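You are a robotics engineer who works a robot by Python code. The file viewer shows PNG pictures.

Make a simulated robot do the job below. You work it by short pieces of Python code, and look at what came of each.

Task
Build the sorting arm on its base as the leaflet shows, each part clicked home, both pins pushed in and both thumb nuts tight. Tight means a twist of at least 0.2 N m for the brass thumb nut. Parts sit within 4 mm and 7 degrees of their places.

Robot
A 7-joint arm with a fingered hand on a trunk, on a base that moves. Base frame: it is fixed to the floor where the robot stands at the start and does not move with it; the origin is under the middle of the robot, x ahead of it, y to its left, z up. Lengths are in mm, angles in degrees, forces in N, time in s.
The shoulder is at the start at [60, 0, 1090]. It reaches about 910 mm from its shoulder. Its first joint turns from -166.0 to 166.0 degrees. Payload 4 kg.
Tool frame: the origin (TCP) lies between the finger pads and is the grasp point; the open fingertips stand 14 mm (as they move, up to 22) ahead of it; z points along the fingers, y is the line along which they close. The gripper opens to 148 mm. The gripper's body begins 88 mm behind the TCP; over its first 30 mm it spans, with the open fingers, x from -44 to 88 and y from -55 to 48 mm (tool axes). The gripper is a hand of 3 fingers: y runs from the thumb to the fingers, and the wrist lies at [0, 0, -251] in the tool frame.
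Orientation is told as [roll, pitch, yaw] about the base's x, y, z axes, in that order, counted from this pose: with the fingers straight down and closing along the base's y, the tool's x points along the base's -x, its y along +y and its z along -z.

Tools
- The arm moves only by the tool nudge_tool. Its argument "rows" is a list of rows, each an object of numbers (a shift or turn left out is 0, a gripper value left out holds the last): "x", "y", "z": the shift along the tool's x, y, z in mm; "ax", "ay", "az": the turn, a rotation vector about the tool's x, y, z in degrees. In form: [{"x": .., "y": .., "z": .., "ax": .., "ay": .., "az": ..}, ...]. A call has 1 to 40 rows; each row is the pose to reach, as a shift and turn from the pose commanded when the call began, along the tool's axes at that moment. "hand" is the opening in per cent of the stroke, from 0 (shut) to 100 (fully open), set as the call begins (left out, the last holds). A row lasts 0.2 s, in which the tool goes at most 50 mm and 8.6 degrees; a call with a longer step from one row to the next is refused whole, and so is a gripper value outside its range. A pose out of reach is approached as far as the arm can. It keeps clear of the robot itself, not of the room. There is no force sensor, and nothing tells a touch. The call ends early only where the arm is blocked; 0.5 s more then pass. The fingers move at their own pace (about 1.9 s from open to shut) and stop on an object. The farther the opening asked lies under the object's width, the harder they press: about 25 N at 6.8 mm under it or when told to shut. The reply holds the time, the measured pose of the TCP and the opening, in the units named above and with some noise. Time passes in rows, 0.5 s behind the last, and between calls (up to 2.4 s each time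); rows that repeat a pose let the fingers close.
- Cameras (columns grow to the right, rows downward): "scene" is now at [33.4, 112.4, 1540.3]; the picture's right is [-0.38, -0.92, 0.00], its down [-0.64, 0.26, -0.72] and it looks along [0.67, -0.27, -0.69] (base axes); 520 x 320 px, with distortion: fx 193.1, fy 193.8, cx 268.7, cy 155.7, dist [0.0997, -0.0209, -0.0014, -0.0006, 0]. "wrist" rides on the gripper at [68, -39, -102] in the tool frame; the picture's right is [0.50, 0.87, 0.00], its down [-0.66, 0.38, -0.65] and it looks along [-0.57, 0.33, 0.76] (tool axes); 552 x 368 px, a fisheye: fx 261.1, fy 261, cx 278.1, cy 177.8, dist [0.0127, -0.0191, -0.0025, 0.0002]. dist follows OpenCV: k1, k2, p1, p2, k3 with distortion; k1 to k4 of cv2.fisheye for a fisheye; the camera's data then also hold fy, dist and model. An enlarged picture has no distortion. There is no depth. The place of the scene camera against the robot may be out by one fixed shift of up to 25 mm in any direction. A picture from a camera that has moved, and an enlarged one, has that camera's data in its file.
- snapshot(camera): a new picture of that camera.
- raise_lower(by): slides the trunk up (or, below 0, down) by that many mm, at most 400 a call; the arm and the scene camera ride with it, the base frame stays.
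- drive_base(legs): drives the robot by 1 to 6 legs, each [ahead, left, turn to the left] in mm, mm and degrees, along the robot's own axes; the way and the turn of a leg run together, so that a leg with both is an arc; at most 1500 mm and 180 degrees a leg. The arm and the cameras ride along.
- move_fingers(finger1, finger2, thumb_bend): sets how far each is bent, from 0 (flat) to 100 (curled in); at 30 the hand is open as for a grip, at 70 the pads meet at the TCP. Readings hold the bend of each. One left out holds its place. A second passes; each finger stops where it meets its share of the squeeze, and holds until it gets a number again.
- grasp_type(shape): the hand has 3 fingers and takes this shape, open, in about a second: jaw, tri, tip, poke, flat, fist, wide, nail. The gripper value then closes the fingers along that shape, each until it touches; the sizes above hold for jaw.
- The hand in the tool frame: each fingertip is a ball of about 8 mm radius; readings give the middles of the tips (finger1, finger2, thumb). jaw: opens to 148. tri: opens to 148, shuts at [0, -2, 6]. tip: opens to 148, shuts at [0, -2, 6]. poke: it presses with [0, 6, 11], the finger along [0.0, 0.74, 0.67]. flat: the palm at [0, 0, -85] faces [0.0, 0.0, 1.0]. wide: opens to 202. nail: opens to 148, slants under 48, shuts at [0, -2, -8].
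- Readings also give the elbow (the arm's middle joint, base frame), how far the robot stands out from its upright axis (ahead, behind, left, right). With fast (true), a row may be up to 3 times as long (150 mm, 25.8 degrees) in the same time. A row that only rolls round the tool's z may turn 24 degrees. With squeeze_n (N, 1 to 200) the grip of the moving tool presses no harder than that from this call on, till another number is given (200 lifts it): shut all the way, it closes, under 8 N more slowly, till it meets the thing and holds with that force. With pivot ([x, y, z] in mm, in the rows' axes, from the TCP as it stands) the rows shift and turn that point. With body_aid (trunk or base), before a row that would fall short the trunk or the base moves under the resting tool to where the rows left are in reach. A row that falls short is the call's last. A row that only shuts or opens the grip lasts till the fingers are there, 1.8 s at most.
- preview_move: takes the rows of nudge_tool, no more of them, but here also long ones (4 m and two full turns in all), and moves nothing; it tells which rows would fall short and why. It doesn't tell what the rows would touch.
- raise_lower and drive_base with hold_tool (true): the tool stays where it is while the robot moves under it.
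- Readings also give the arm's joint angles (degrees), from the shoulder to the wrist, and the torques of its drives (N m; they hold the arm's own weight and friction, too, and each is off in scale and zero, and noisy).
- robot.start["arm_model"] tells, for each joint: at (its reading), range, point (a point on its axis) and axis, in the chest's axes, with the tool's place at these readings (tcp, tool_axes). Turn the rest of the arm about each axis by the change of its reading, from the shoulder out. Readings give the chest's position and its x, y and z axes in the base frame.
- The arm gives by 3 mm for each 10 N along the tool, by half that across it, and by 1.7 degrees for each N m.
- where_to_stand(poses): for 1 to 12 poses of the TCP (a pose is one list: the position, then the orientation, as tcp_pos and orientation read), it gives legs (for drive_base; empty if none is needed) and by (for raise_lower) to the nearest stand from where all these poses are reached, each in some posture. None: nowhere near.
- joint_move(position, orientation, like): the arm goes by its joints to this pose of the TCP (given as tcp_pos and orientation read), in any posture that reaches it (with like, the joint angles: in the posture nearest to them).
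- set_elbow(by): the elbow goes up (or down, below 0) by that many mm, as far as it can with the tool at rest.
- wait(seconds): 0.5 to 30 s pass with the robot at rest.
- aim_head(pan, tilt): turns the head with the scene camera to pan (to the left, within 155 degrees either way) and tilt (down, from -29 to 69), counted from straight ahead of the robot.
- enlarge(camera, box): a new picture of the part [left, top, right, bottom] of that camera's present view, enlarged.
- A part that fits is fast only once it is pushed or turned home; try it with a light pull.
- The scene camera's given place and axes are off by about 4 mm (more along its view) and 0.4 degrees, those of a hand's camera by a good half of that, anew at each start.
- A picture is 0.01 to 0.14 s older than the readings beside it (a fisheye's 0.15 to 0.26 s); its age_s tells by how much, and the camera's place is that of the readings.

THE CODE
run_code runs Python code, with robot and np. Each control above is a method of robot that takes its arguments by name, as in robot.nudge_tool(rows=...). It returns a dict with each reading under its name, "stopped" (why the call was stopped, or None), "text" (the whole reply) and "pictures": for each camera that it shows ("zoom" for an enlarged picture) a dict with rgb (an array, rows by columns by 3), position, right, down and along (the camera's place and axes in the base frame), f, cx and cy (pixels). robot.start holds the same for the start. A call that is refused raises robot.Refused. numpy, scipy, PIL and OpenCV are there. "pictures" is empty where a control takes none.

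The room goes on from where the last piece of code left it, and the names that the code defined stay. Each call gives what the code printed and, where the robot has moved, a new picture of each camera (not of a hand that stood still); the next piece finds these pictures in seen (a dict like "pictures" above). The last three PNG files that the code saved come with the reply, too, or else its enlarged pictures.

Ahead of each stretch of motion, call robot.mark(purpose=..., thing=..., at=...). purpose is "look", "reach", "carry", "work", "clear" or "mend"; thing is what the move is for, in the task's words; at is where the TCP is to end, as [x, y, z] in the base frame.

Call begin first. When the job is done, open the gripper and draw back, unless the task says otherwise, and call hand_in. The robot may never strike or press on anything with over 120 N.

Request:
begin()

```text
The code runs in /workdir/runs/start0.
clock: 0.0
tcp_pos: [183.6, -267.6, 1022.5]
orientation: [0.0, -0.1, -0.1]
grip_width: 147.6
shape: jaw
bend: [30.0, 30.0, 30.0]
fingertips: [[71.0, 41.1, 6.4], [-71.2, 40.4, 6.0], [-0.3, -82.2, 5.6]]
joint angles: [-23.2, -28.5, -72.0, 129.5, -30.4, 63.6, -121.8]
joint torques: [-0.06, 4.21, 3.57, -4.97, -0.02, -0.05, 0.04]
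elbow: [-66.4, -90.0, 1390.7]
trunk travel left (down, up): [-525.0, 65.0]
robot x, y, heading: [-0.6, 1.8, -0.1]
stands out: [266.0, 285.0, 311.0, 358.0]
chest position: [-0.8, -0.1, 1090.5]
chest axes: [[1.0, 0.0, 0.0001], [0.0, 1.0, 0.0], [-0.0001, 0.0, 1.0]]
head pan, tilt: [-22.4, 43.9]
at 0 s; pictures: scene, wrist
```

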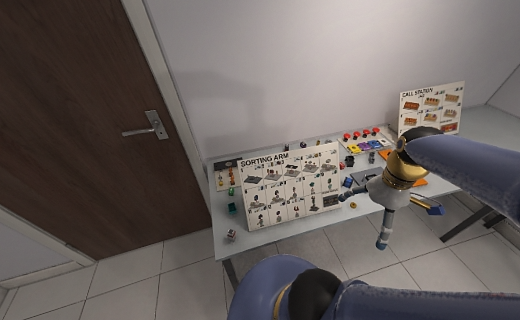

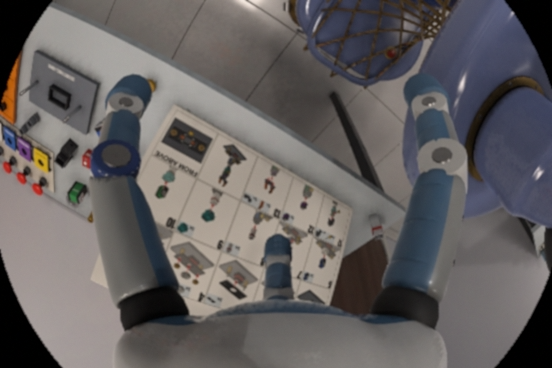

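```python
import numpy as np, cv2
from PIL import Image
print(robot.start.keys())
print(robot.start['arm_model'])
def save(p,name):
    Image.fromarray(p['rgb']).save(name)
r=robot.enlarge(camera='scene',box=[230,130,350,240])
print(r['text']); p=r['pictures']['zoom']; print({k:v for k,v in p.items() if k!='rgb'}, p['rgb'].shape)
save(p,'a.png')
r=robot.enlarge(camera='scene',box=[320,110,470,230]);save(r['pictures']['zoom'],'b.png')
r=robot.enlarge(camera='scene',box=[195,130,295,260]);save(r['pictures']['zoom'],'c.png')
```

```text
dict_keys(['stopped', 'text', 'clock', 'tcp_pos', 'orientation', 'grip_width', 'shape', 'bend', 'fingertips', 'joint angles', 'joint torques', 'elbow', 'trunk travel left (down, up)', 'robot x, y, heading', 'stands out', 'chest position', 'chest axes', 'head pan, tilt', 'pictures', 'arm_model'])
{'at': [-23.19, -28.48, -71.98, 129.51, -30.44, 63.56, -121.83], 'range': [[-164.0, 164.0], [-84.0, 118.0], [-147.0, 147.0], [2.0, 147.0], [-164.0, 164.0], [-115.0, 115.0], [-172.0, 172.0]], 'point': [[60.1, 0.0, -161.7], [60.1, 0.0, 0.2], [15.8, -19.0, 89.0], [-64.7, -91.2, 301.4], [16.2, -163.2, 283.5], [183.5, -267.1, 185.6], [183.5, -267.1, 115.6]], 'axis': [[-0.0001, 0.0, -1.0], [-0.3937, 0.9192, 0.0], [-0.4383, -0.1878, 0.879], [0.6465, 0.6135, 0.4535], [0.7606, -0.4723, -0.4454], [0.5275, 0.8496, -0.0001], [-0.0001, -0.0001, -1.0]], 'slides': [False, False, False, False, False, False, False], 'tcp': [183.4, -267.1, -65.1], 'tool_axes': [[-1.0, 0.0, 0.0001], [0.0, 1.0, -0.0001], [-0.0001, -0.0001, -1.0]]}
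2.97 times; it has an f, cx and cy of its own
{'position': array([  33.4,  112.4, 1540.3]), 'right': array([-0.3806, -0.9247,  0.    ]), 'down': array([-0.641 ,  0.2639, -0.7208]), 'along': array([ 0.6665, -0.2743, -0.6932]), 'f': 573.5, 'cx': 198.3, 'cy': 75.7, 'age_s': 0.031} (321, 520, 3)
at 0 s; pictures: a.png, b.png, c.png
```

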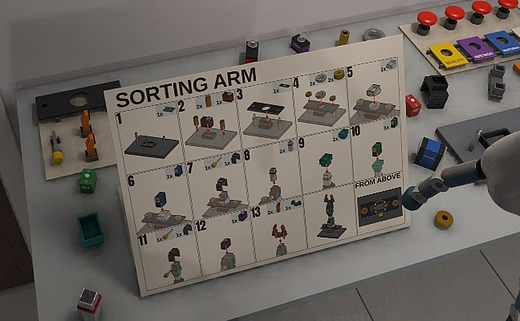

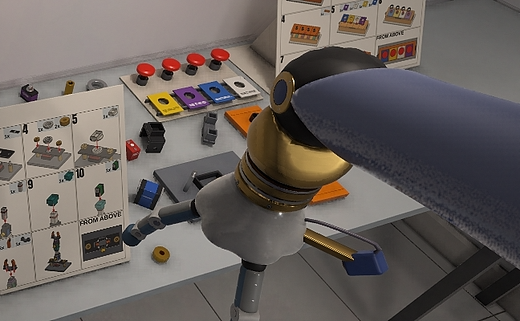

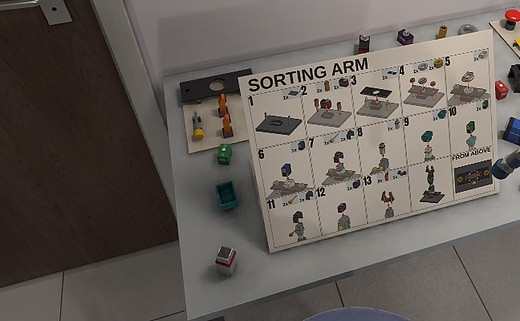

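```python
def Z(cam,box,name,up=2):
    r=robot.enlarge(camera=cam,box=box)
    p=r['pictures']['zoom']
    im=Image.fromarray(p['rgb'])
    if up!=1: im=im.resize((im.width*up,im.height*up),Image.LANCZOS)
    im.save(name)
    print(name,r['text'][:40],p['f'],p['cx'],p['cy'],p['rgb'].shape)
    return p
Z('scene',[236,152,300,192],'a.png',3)
Z('scene',[280,146,344,186],'b.png',3)
Z('scene',[240,180,304,220],'c.png',3)
```

```text
a.png 8.07 times; it has an f, cx and cy of it 1558.6 265.6 29.5 (321, 520, 3)
b.png 8.07 times; it has an f, cx and cy of it 1558.6 -85.3 78.0 (321, 520, 3)
c.png 8.15 times; it has an f, cx and cy of it 1574.0 233.2 -196.5 (321, 520, 3)
at 0 s; pictures: a.png, b.png, c.png
```

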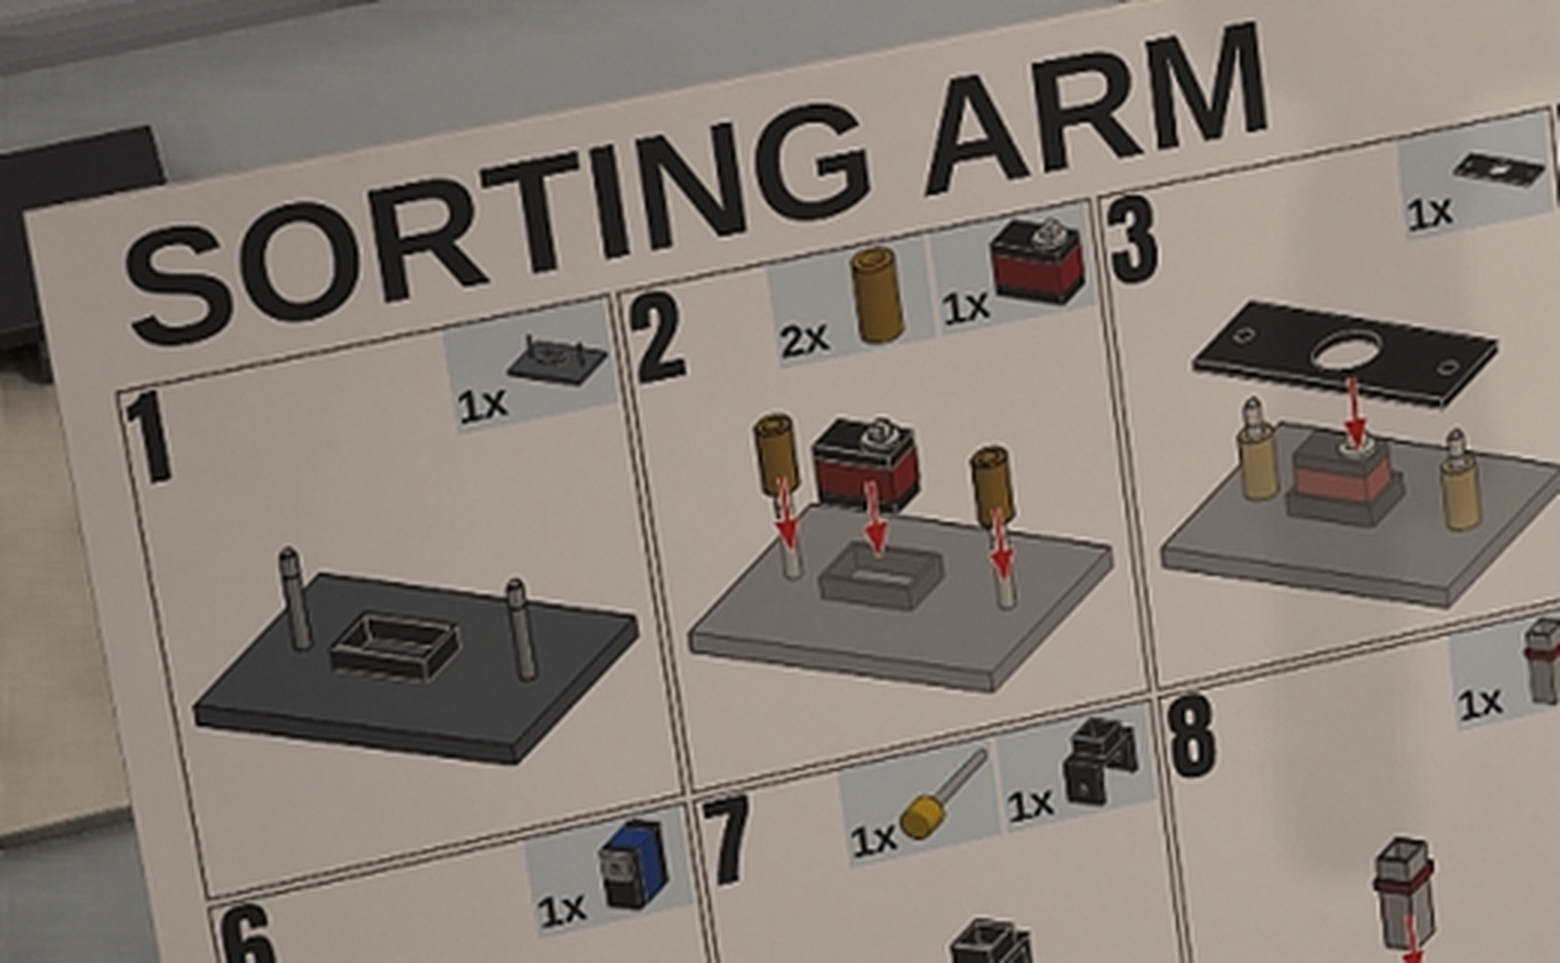

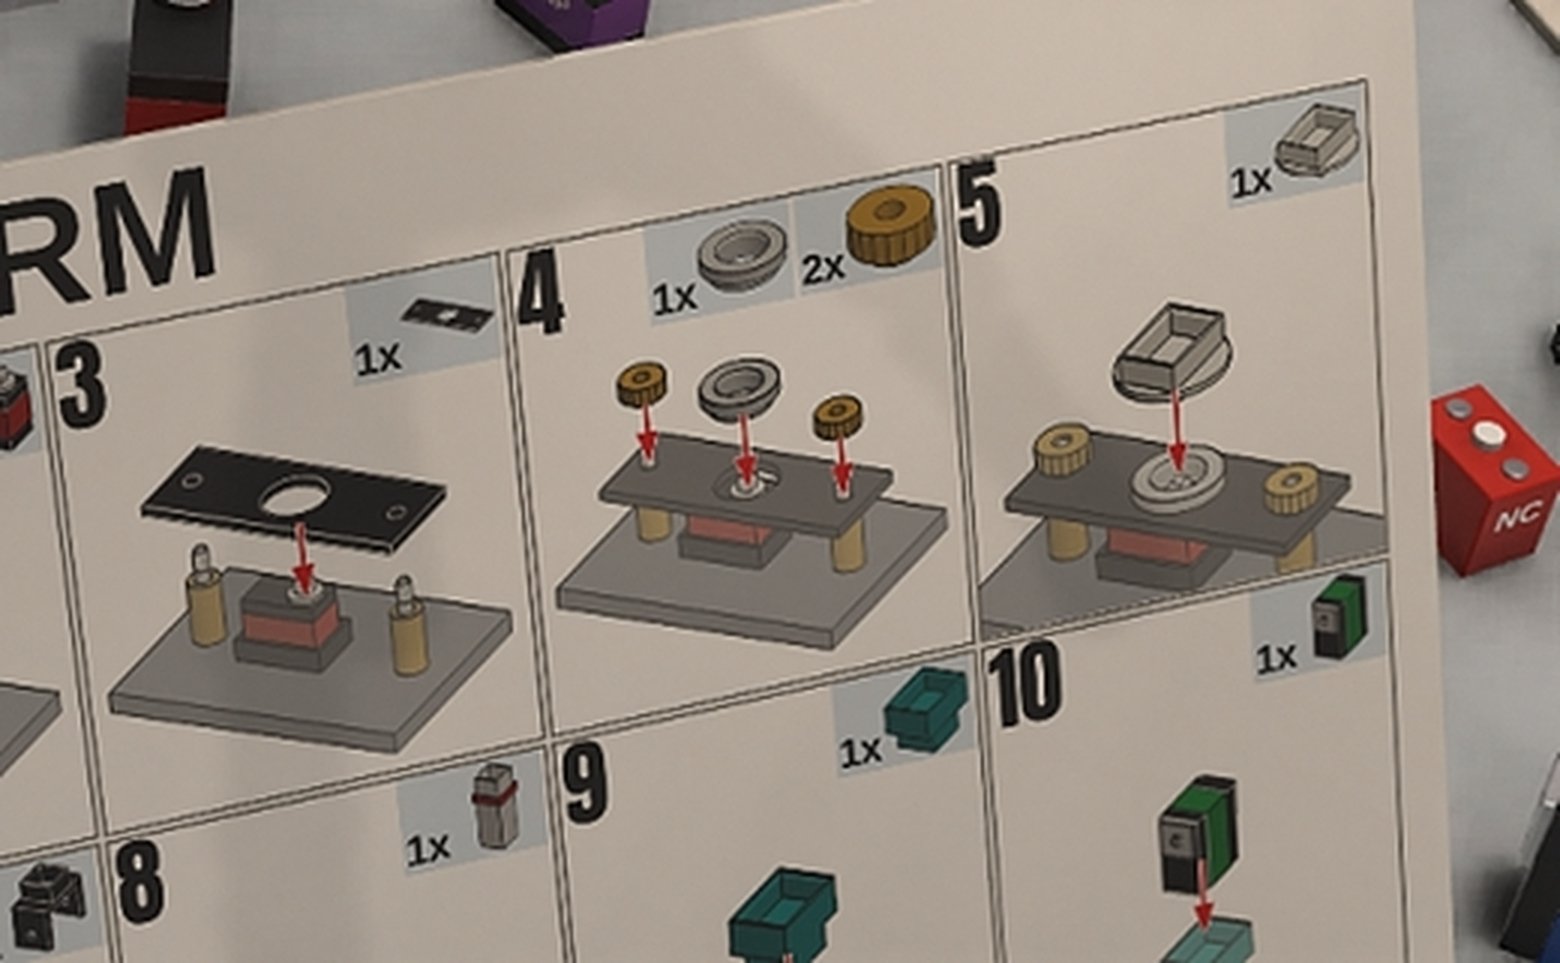

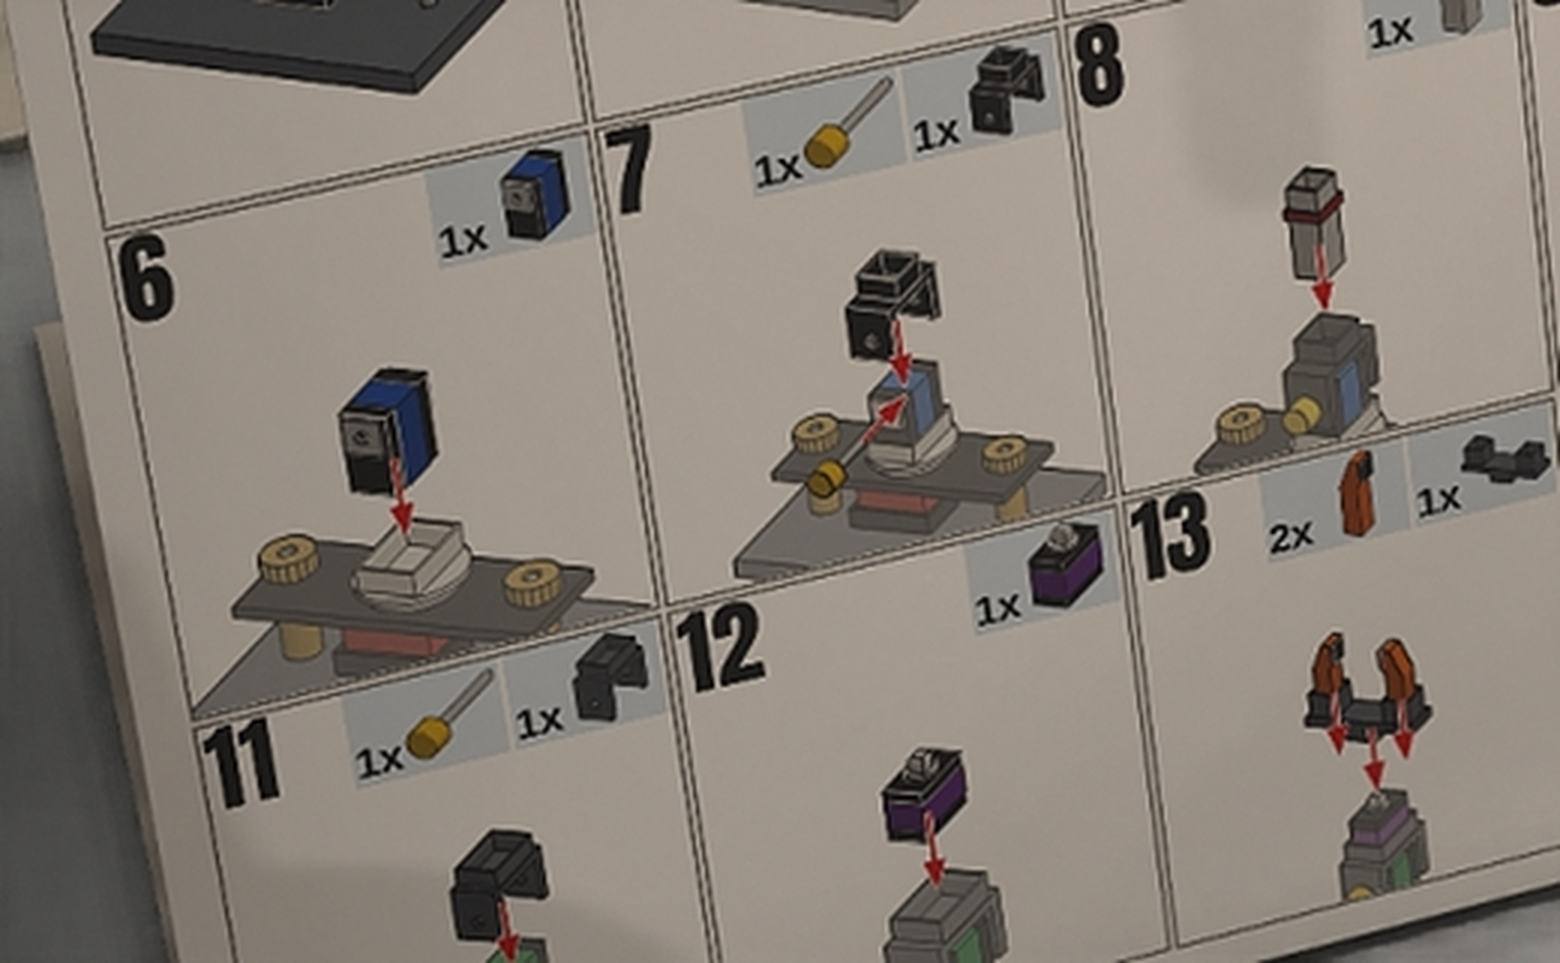

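```python
Z('scene',[284,168,348,208],'a.png',3)
Z('scene',[240,198,304,238],'b.png',3)
Z('scene',[298,188,348,219],'c.png',3)
```

```text
a.png 8.09 times; it has an f, cx and cy of it 1561.6 -117.5 -97.8 (321, 520, 3)
b.png 8.17 times; it has an f, cx and cy of it 1578.1 233.1 -340.8 (321, 520, 3)
c.png 10.45 times; it has an f, cx and cy of i 2017.4 -298.9 -330.9 (321, 520, 3)
at 0 s; pictures: a.png, b.png, c.png
```

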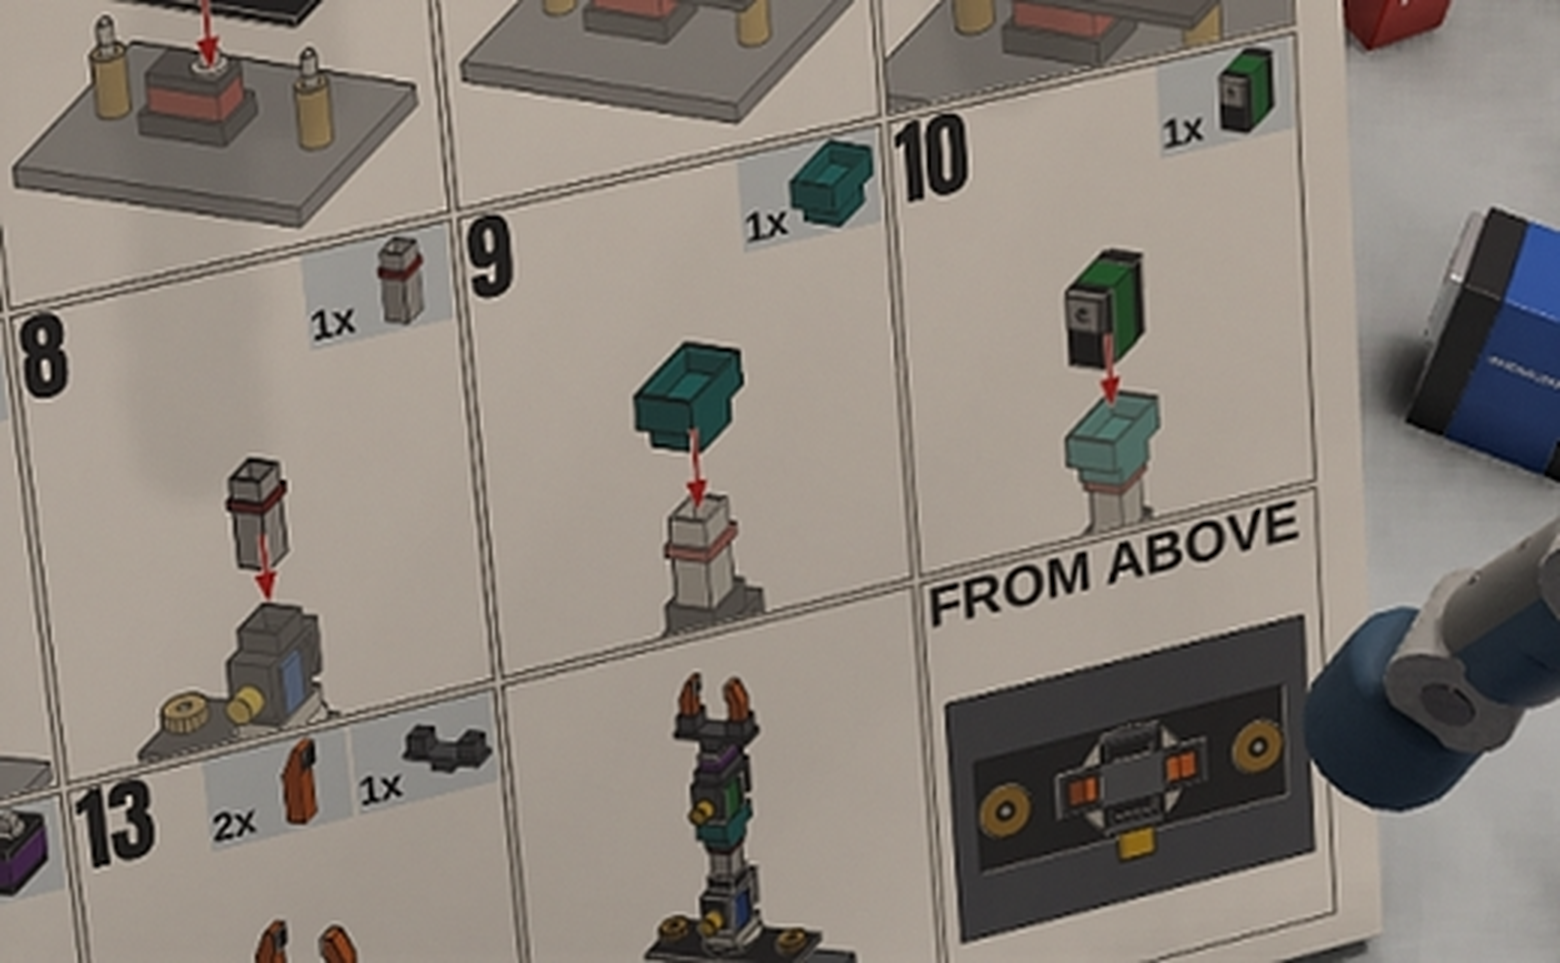

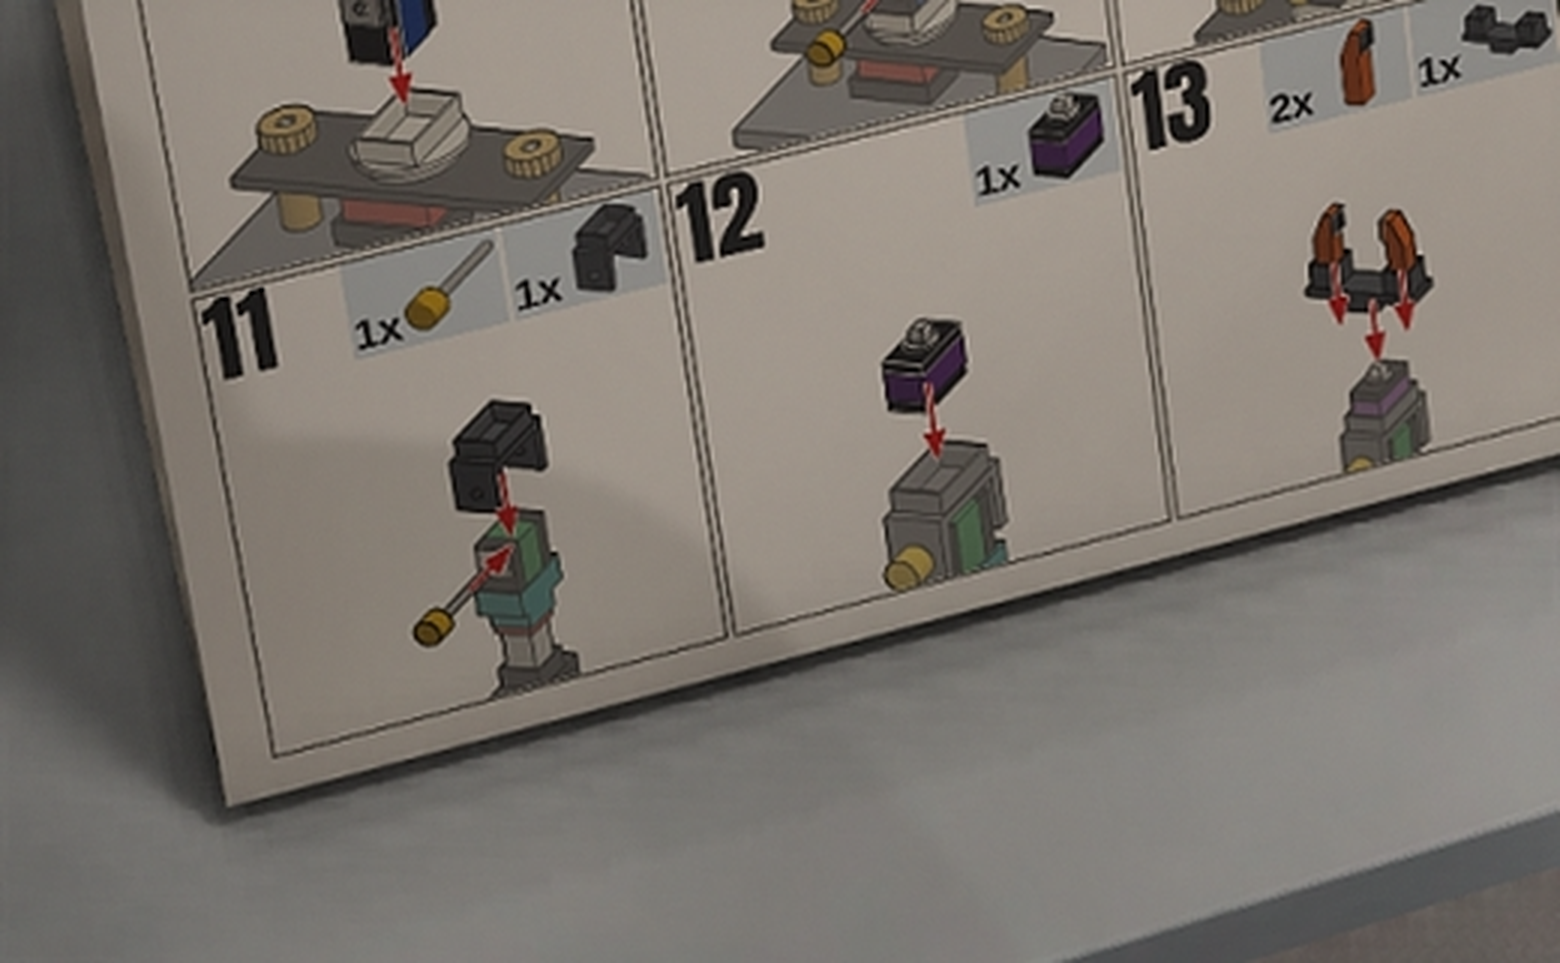

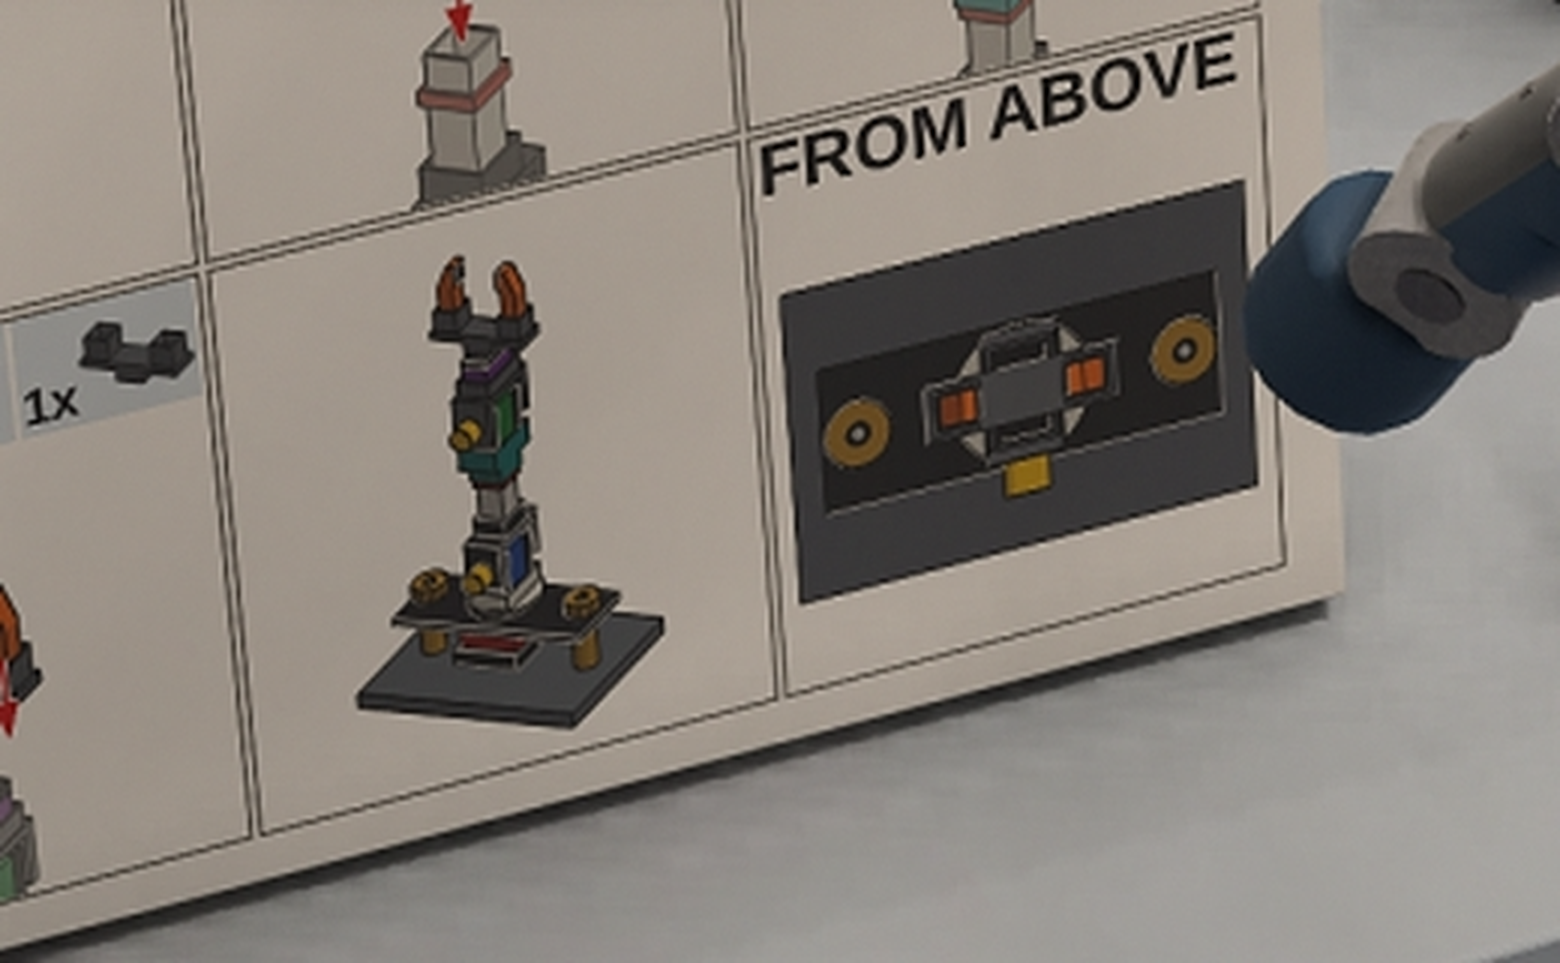

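```python
Z('scene',[200,150,287,204],'a.png',3)
Z('scene',[200,195,287,249],'b.png',3)
Z('scene',[270,120,357,174],'c.png',3)
```

```text
a.png 5.99 times; it has an f, cx and cy of it 1157.0 408.5 34.0 (321, 520, 3)
b.png 6.06 times; it has an f, cx and cy of it 1169.5 409.4 -232.6 (321, 520, 3)
c.png 5.98 times; it has an f, cx and cy of it 1155.3 -3.2 211.8 (321, 520, 3)
at 0 s; pictures: a.png, b.png, c.png
```

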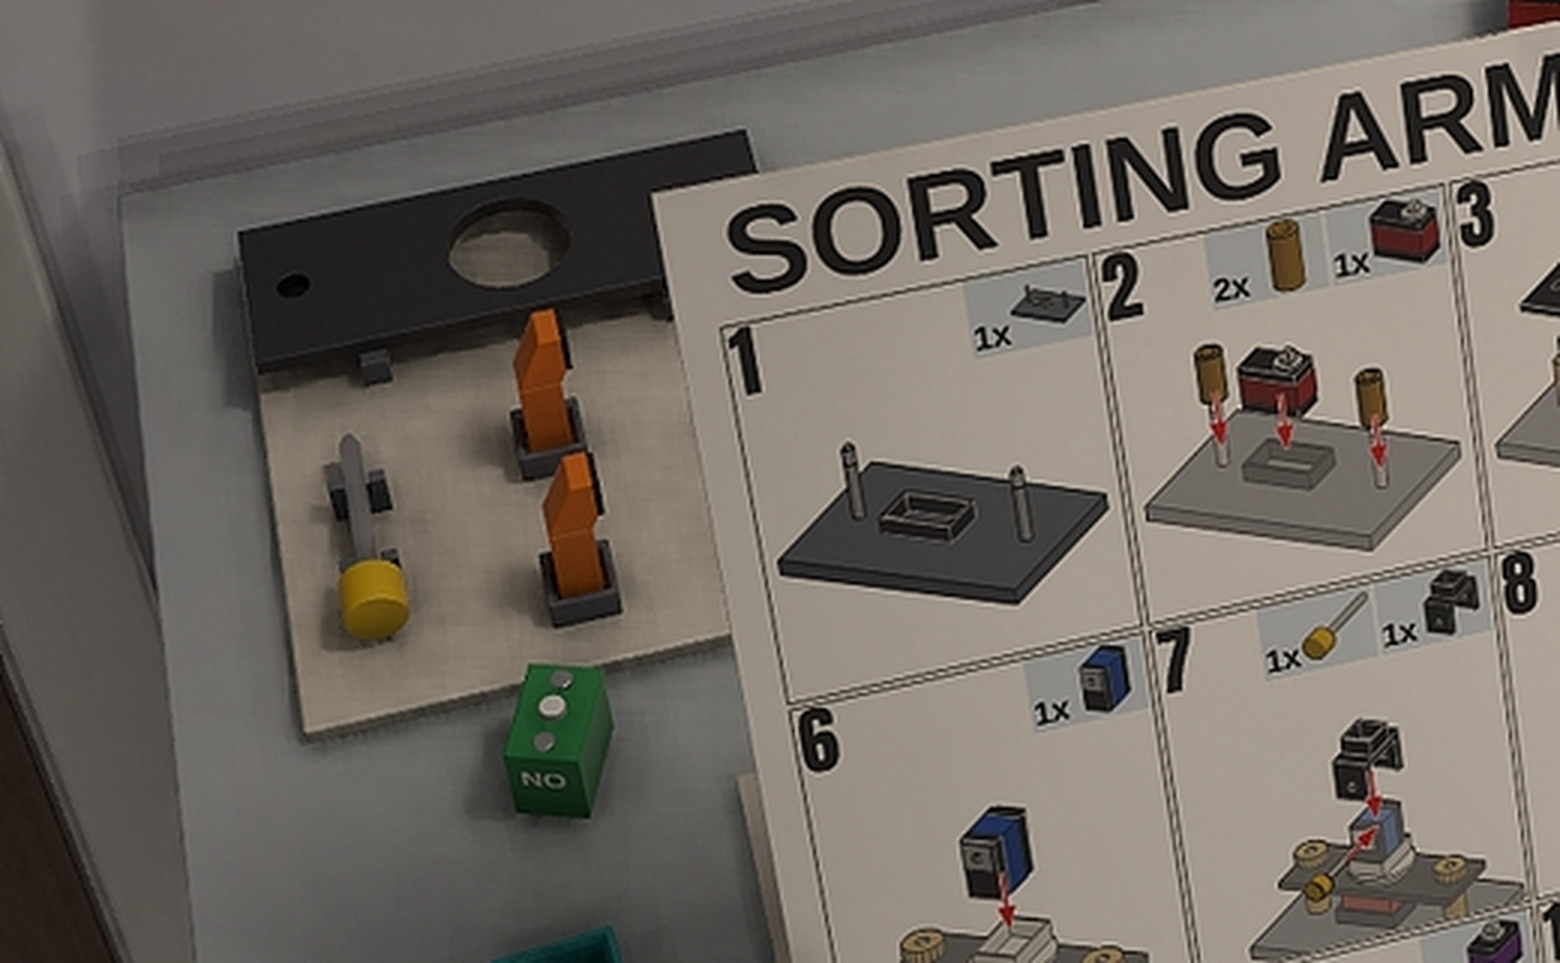

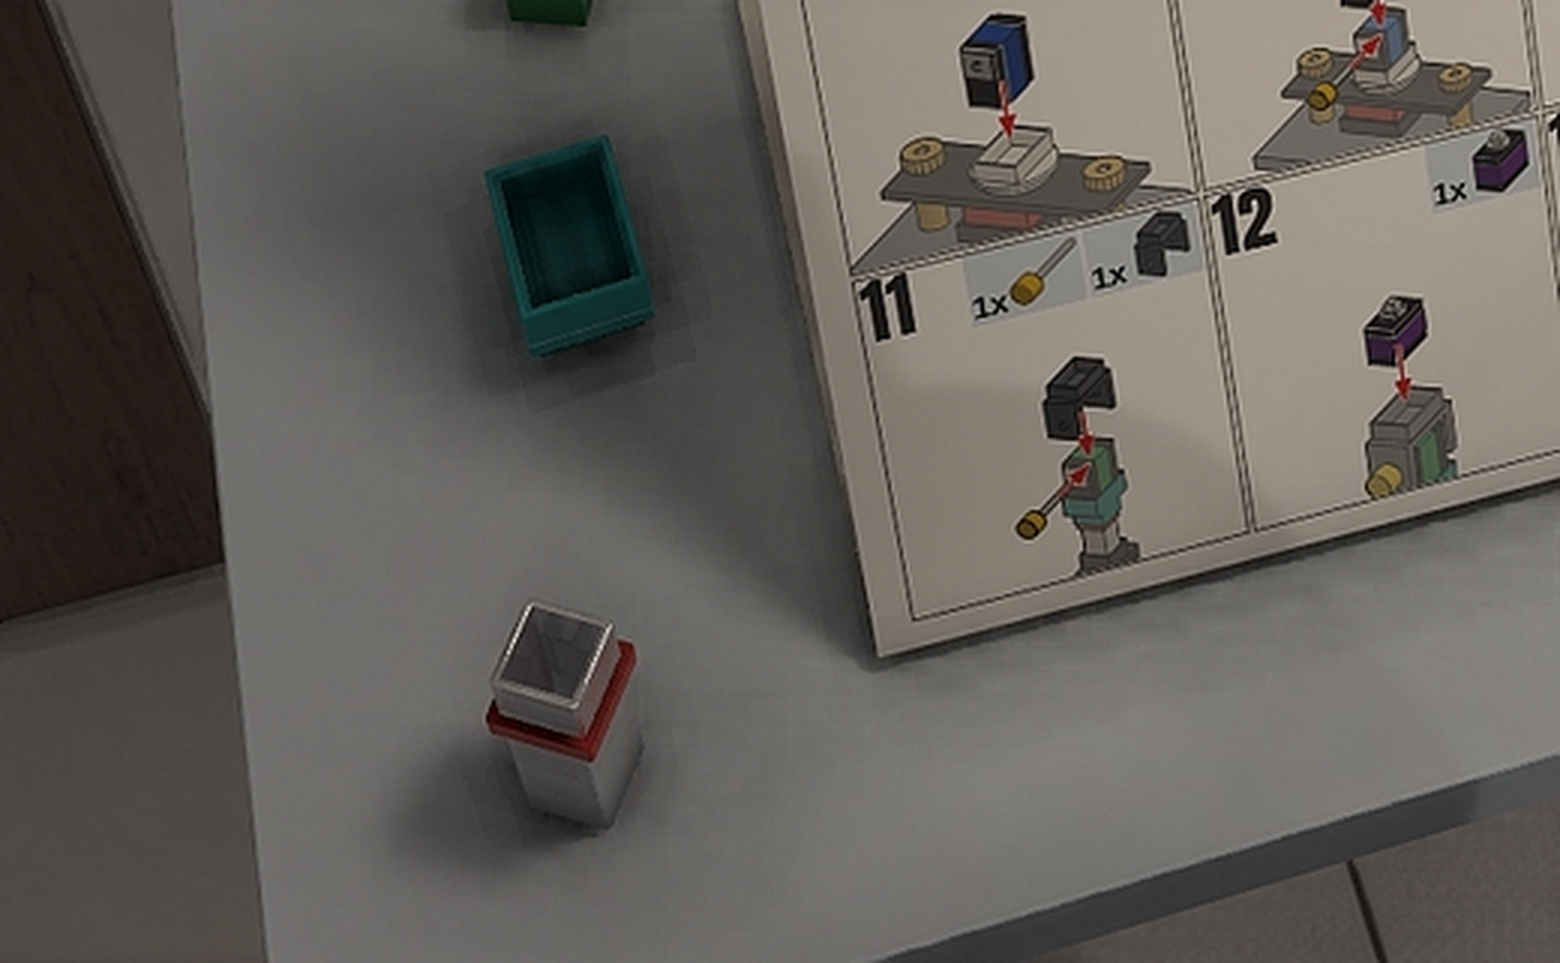

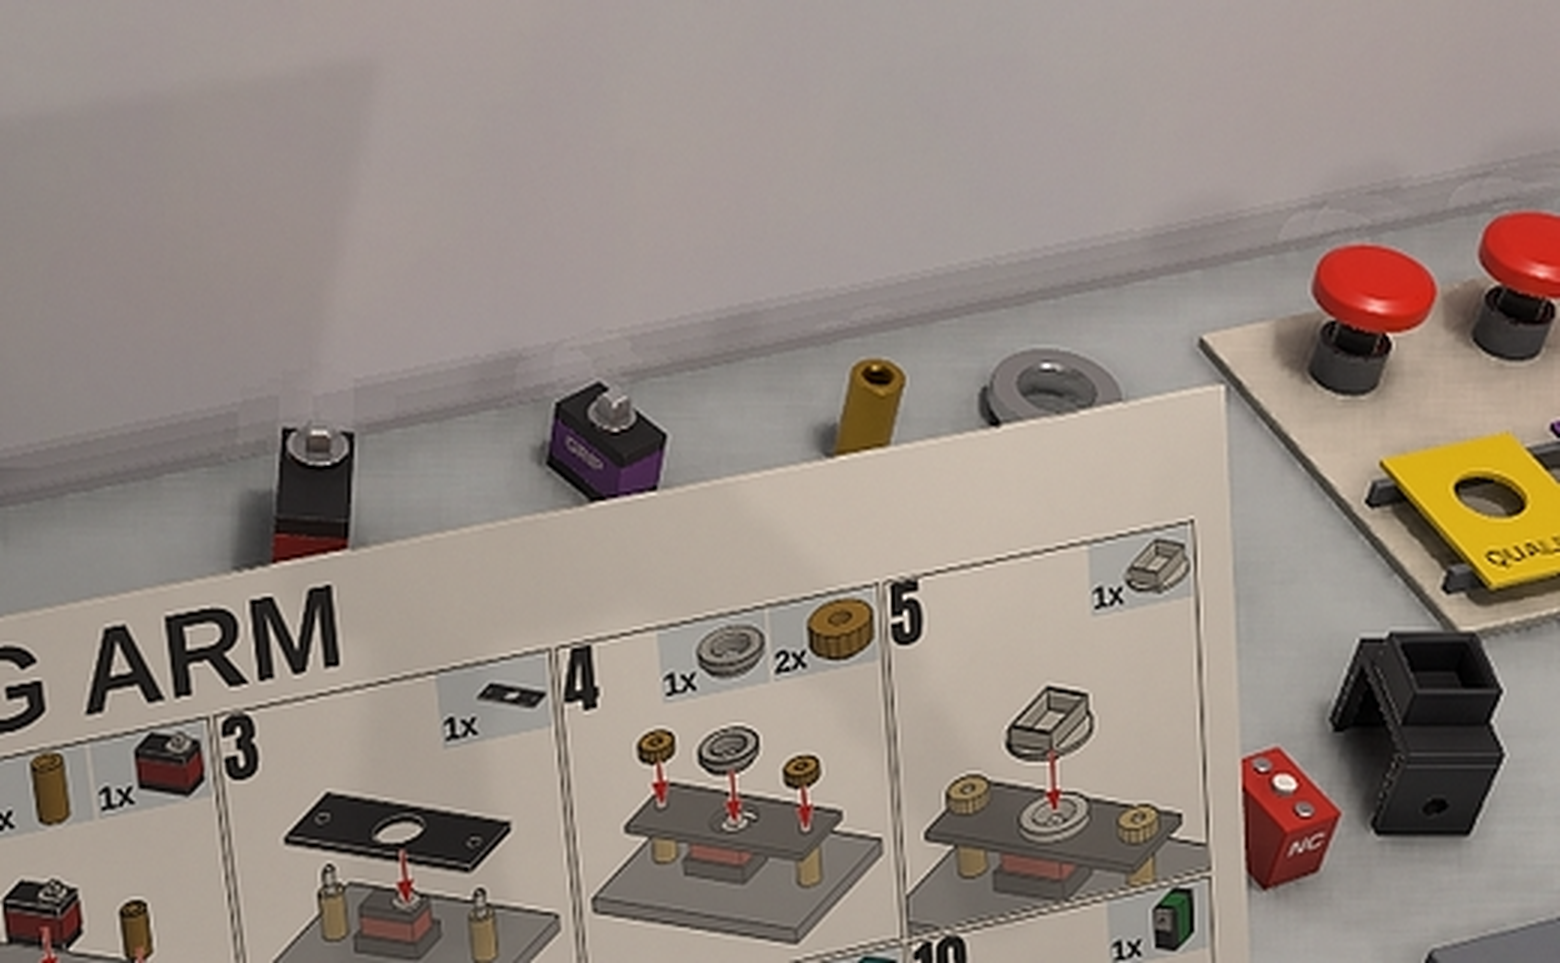

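```python
Z('scene',[330,120,417,174],'a.png',3)
Z('scene',[330,160,417,214],'b.png',3)
Z('wrist',[0,30,200,230],'c.png',3)
```

```text
a.png 6.04 times; it has an f, cx and cy of it 1165.5 -350.3 211.7 (321, 520, 3)
b.png 6.06 times; it has an f, cx and cy of it 1170.6 -352.3 -25.6 (321, 520, 3)
c.png 0.84 times; it has an f, cx and cy of it 220.0 471.6 471.6 (552, 552, 3)
at 0 s; pictures: a.png, b.png, c.png
```

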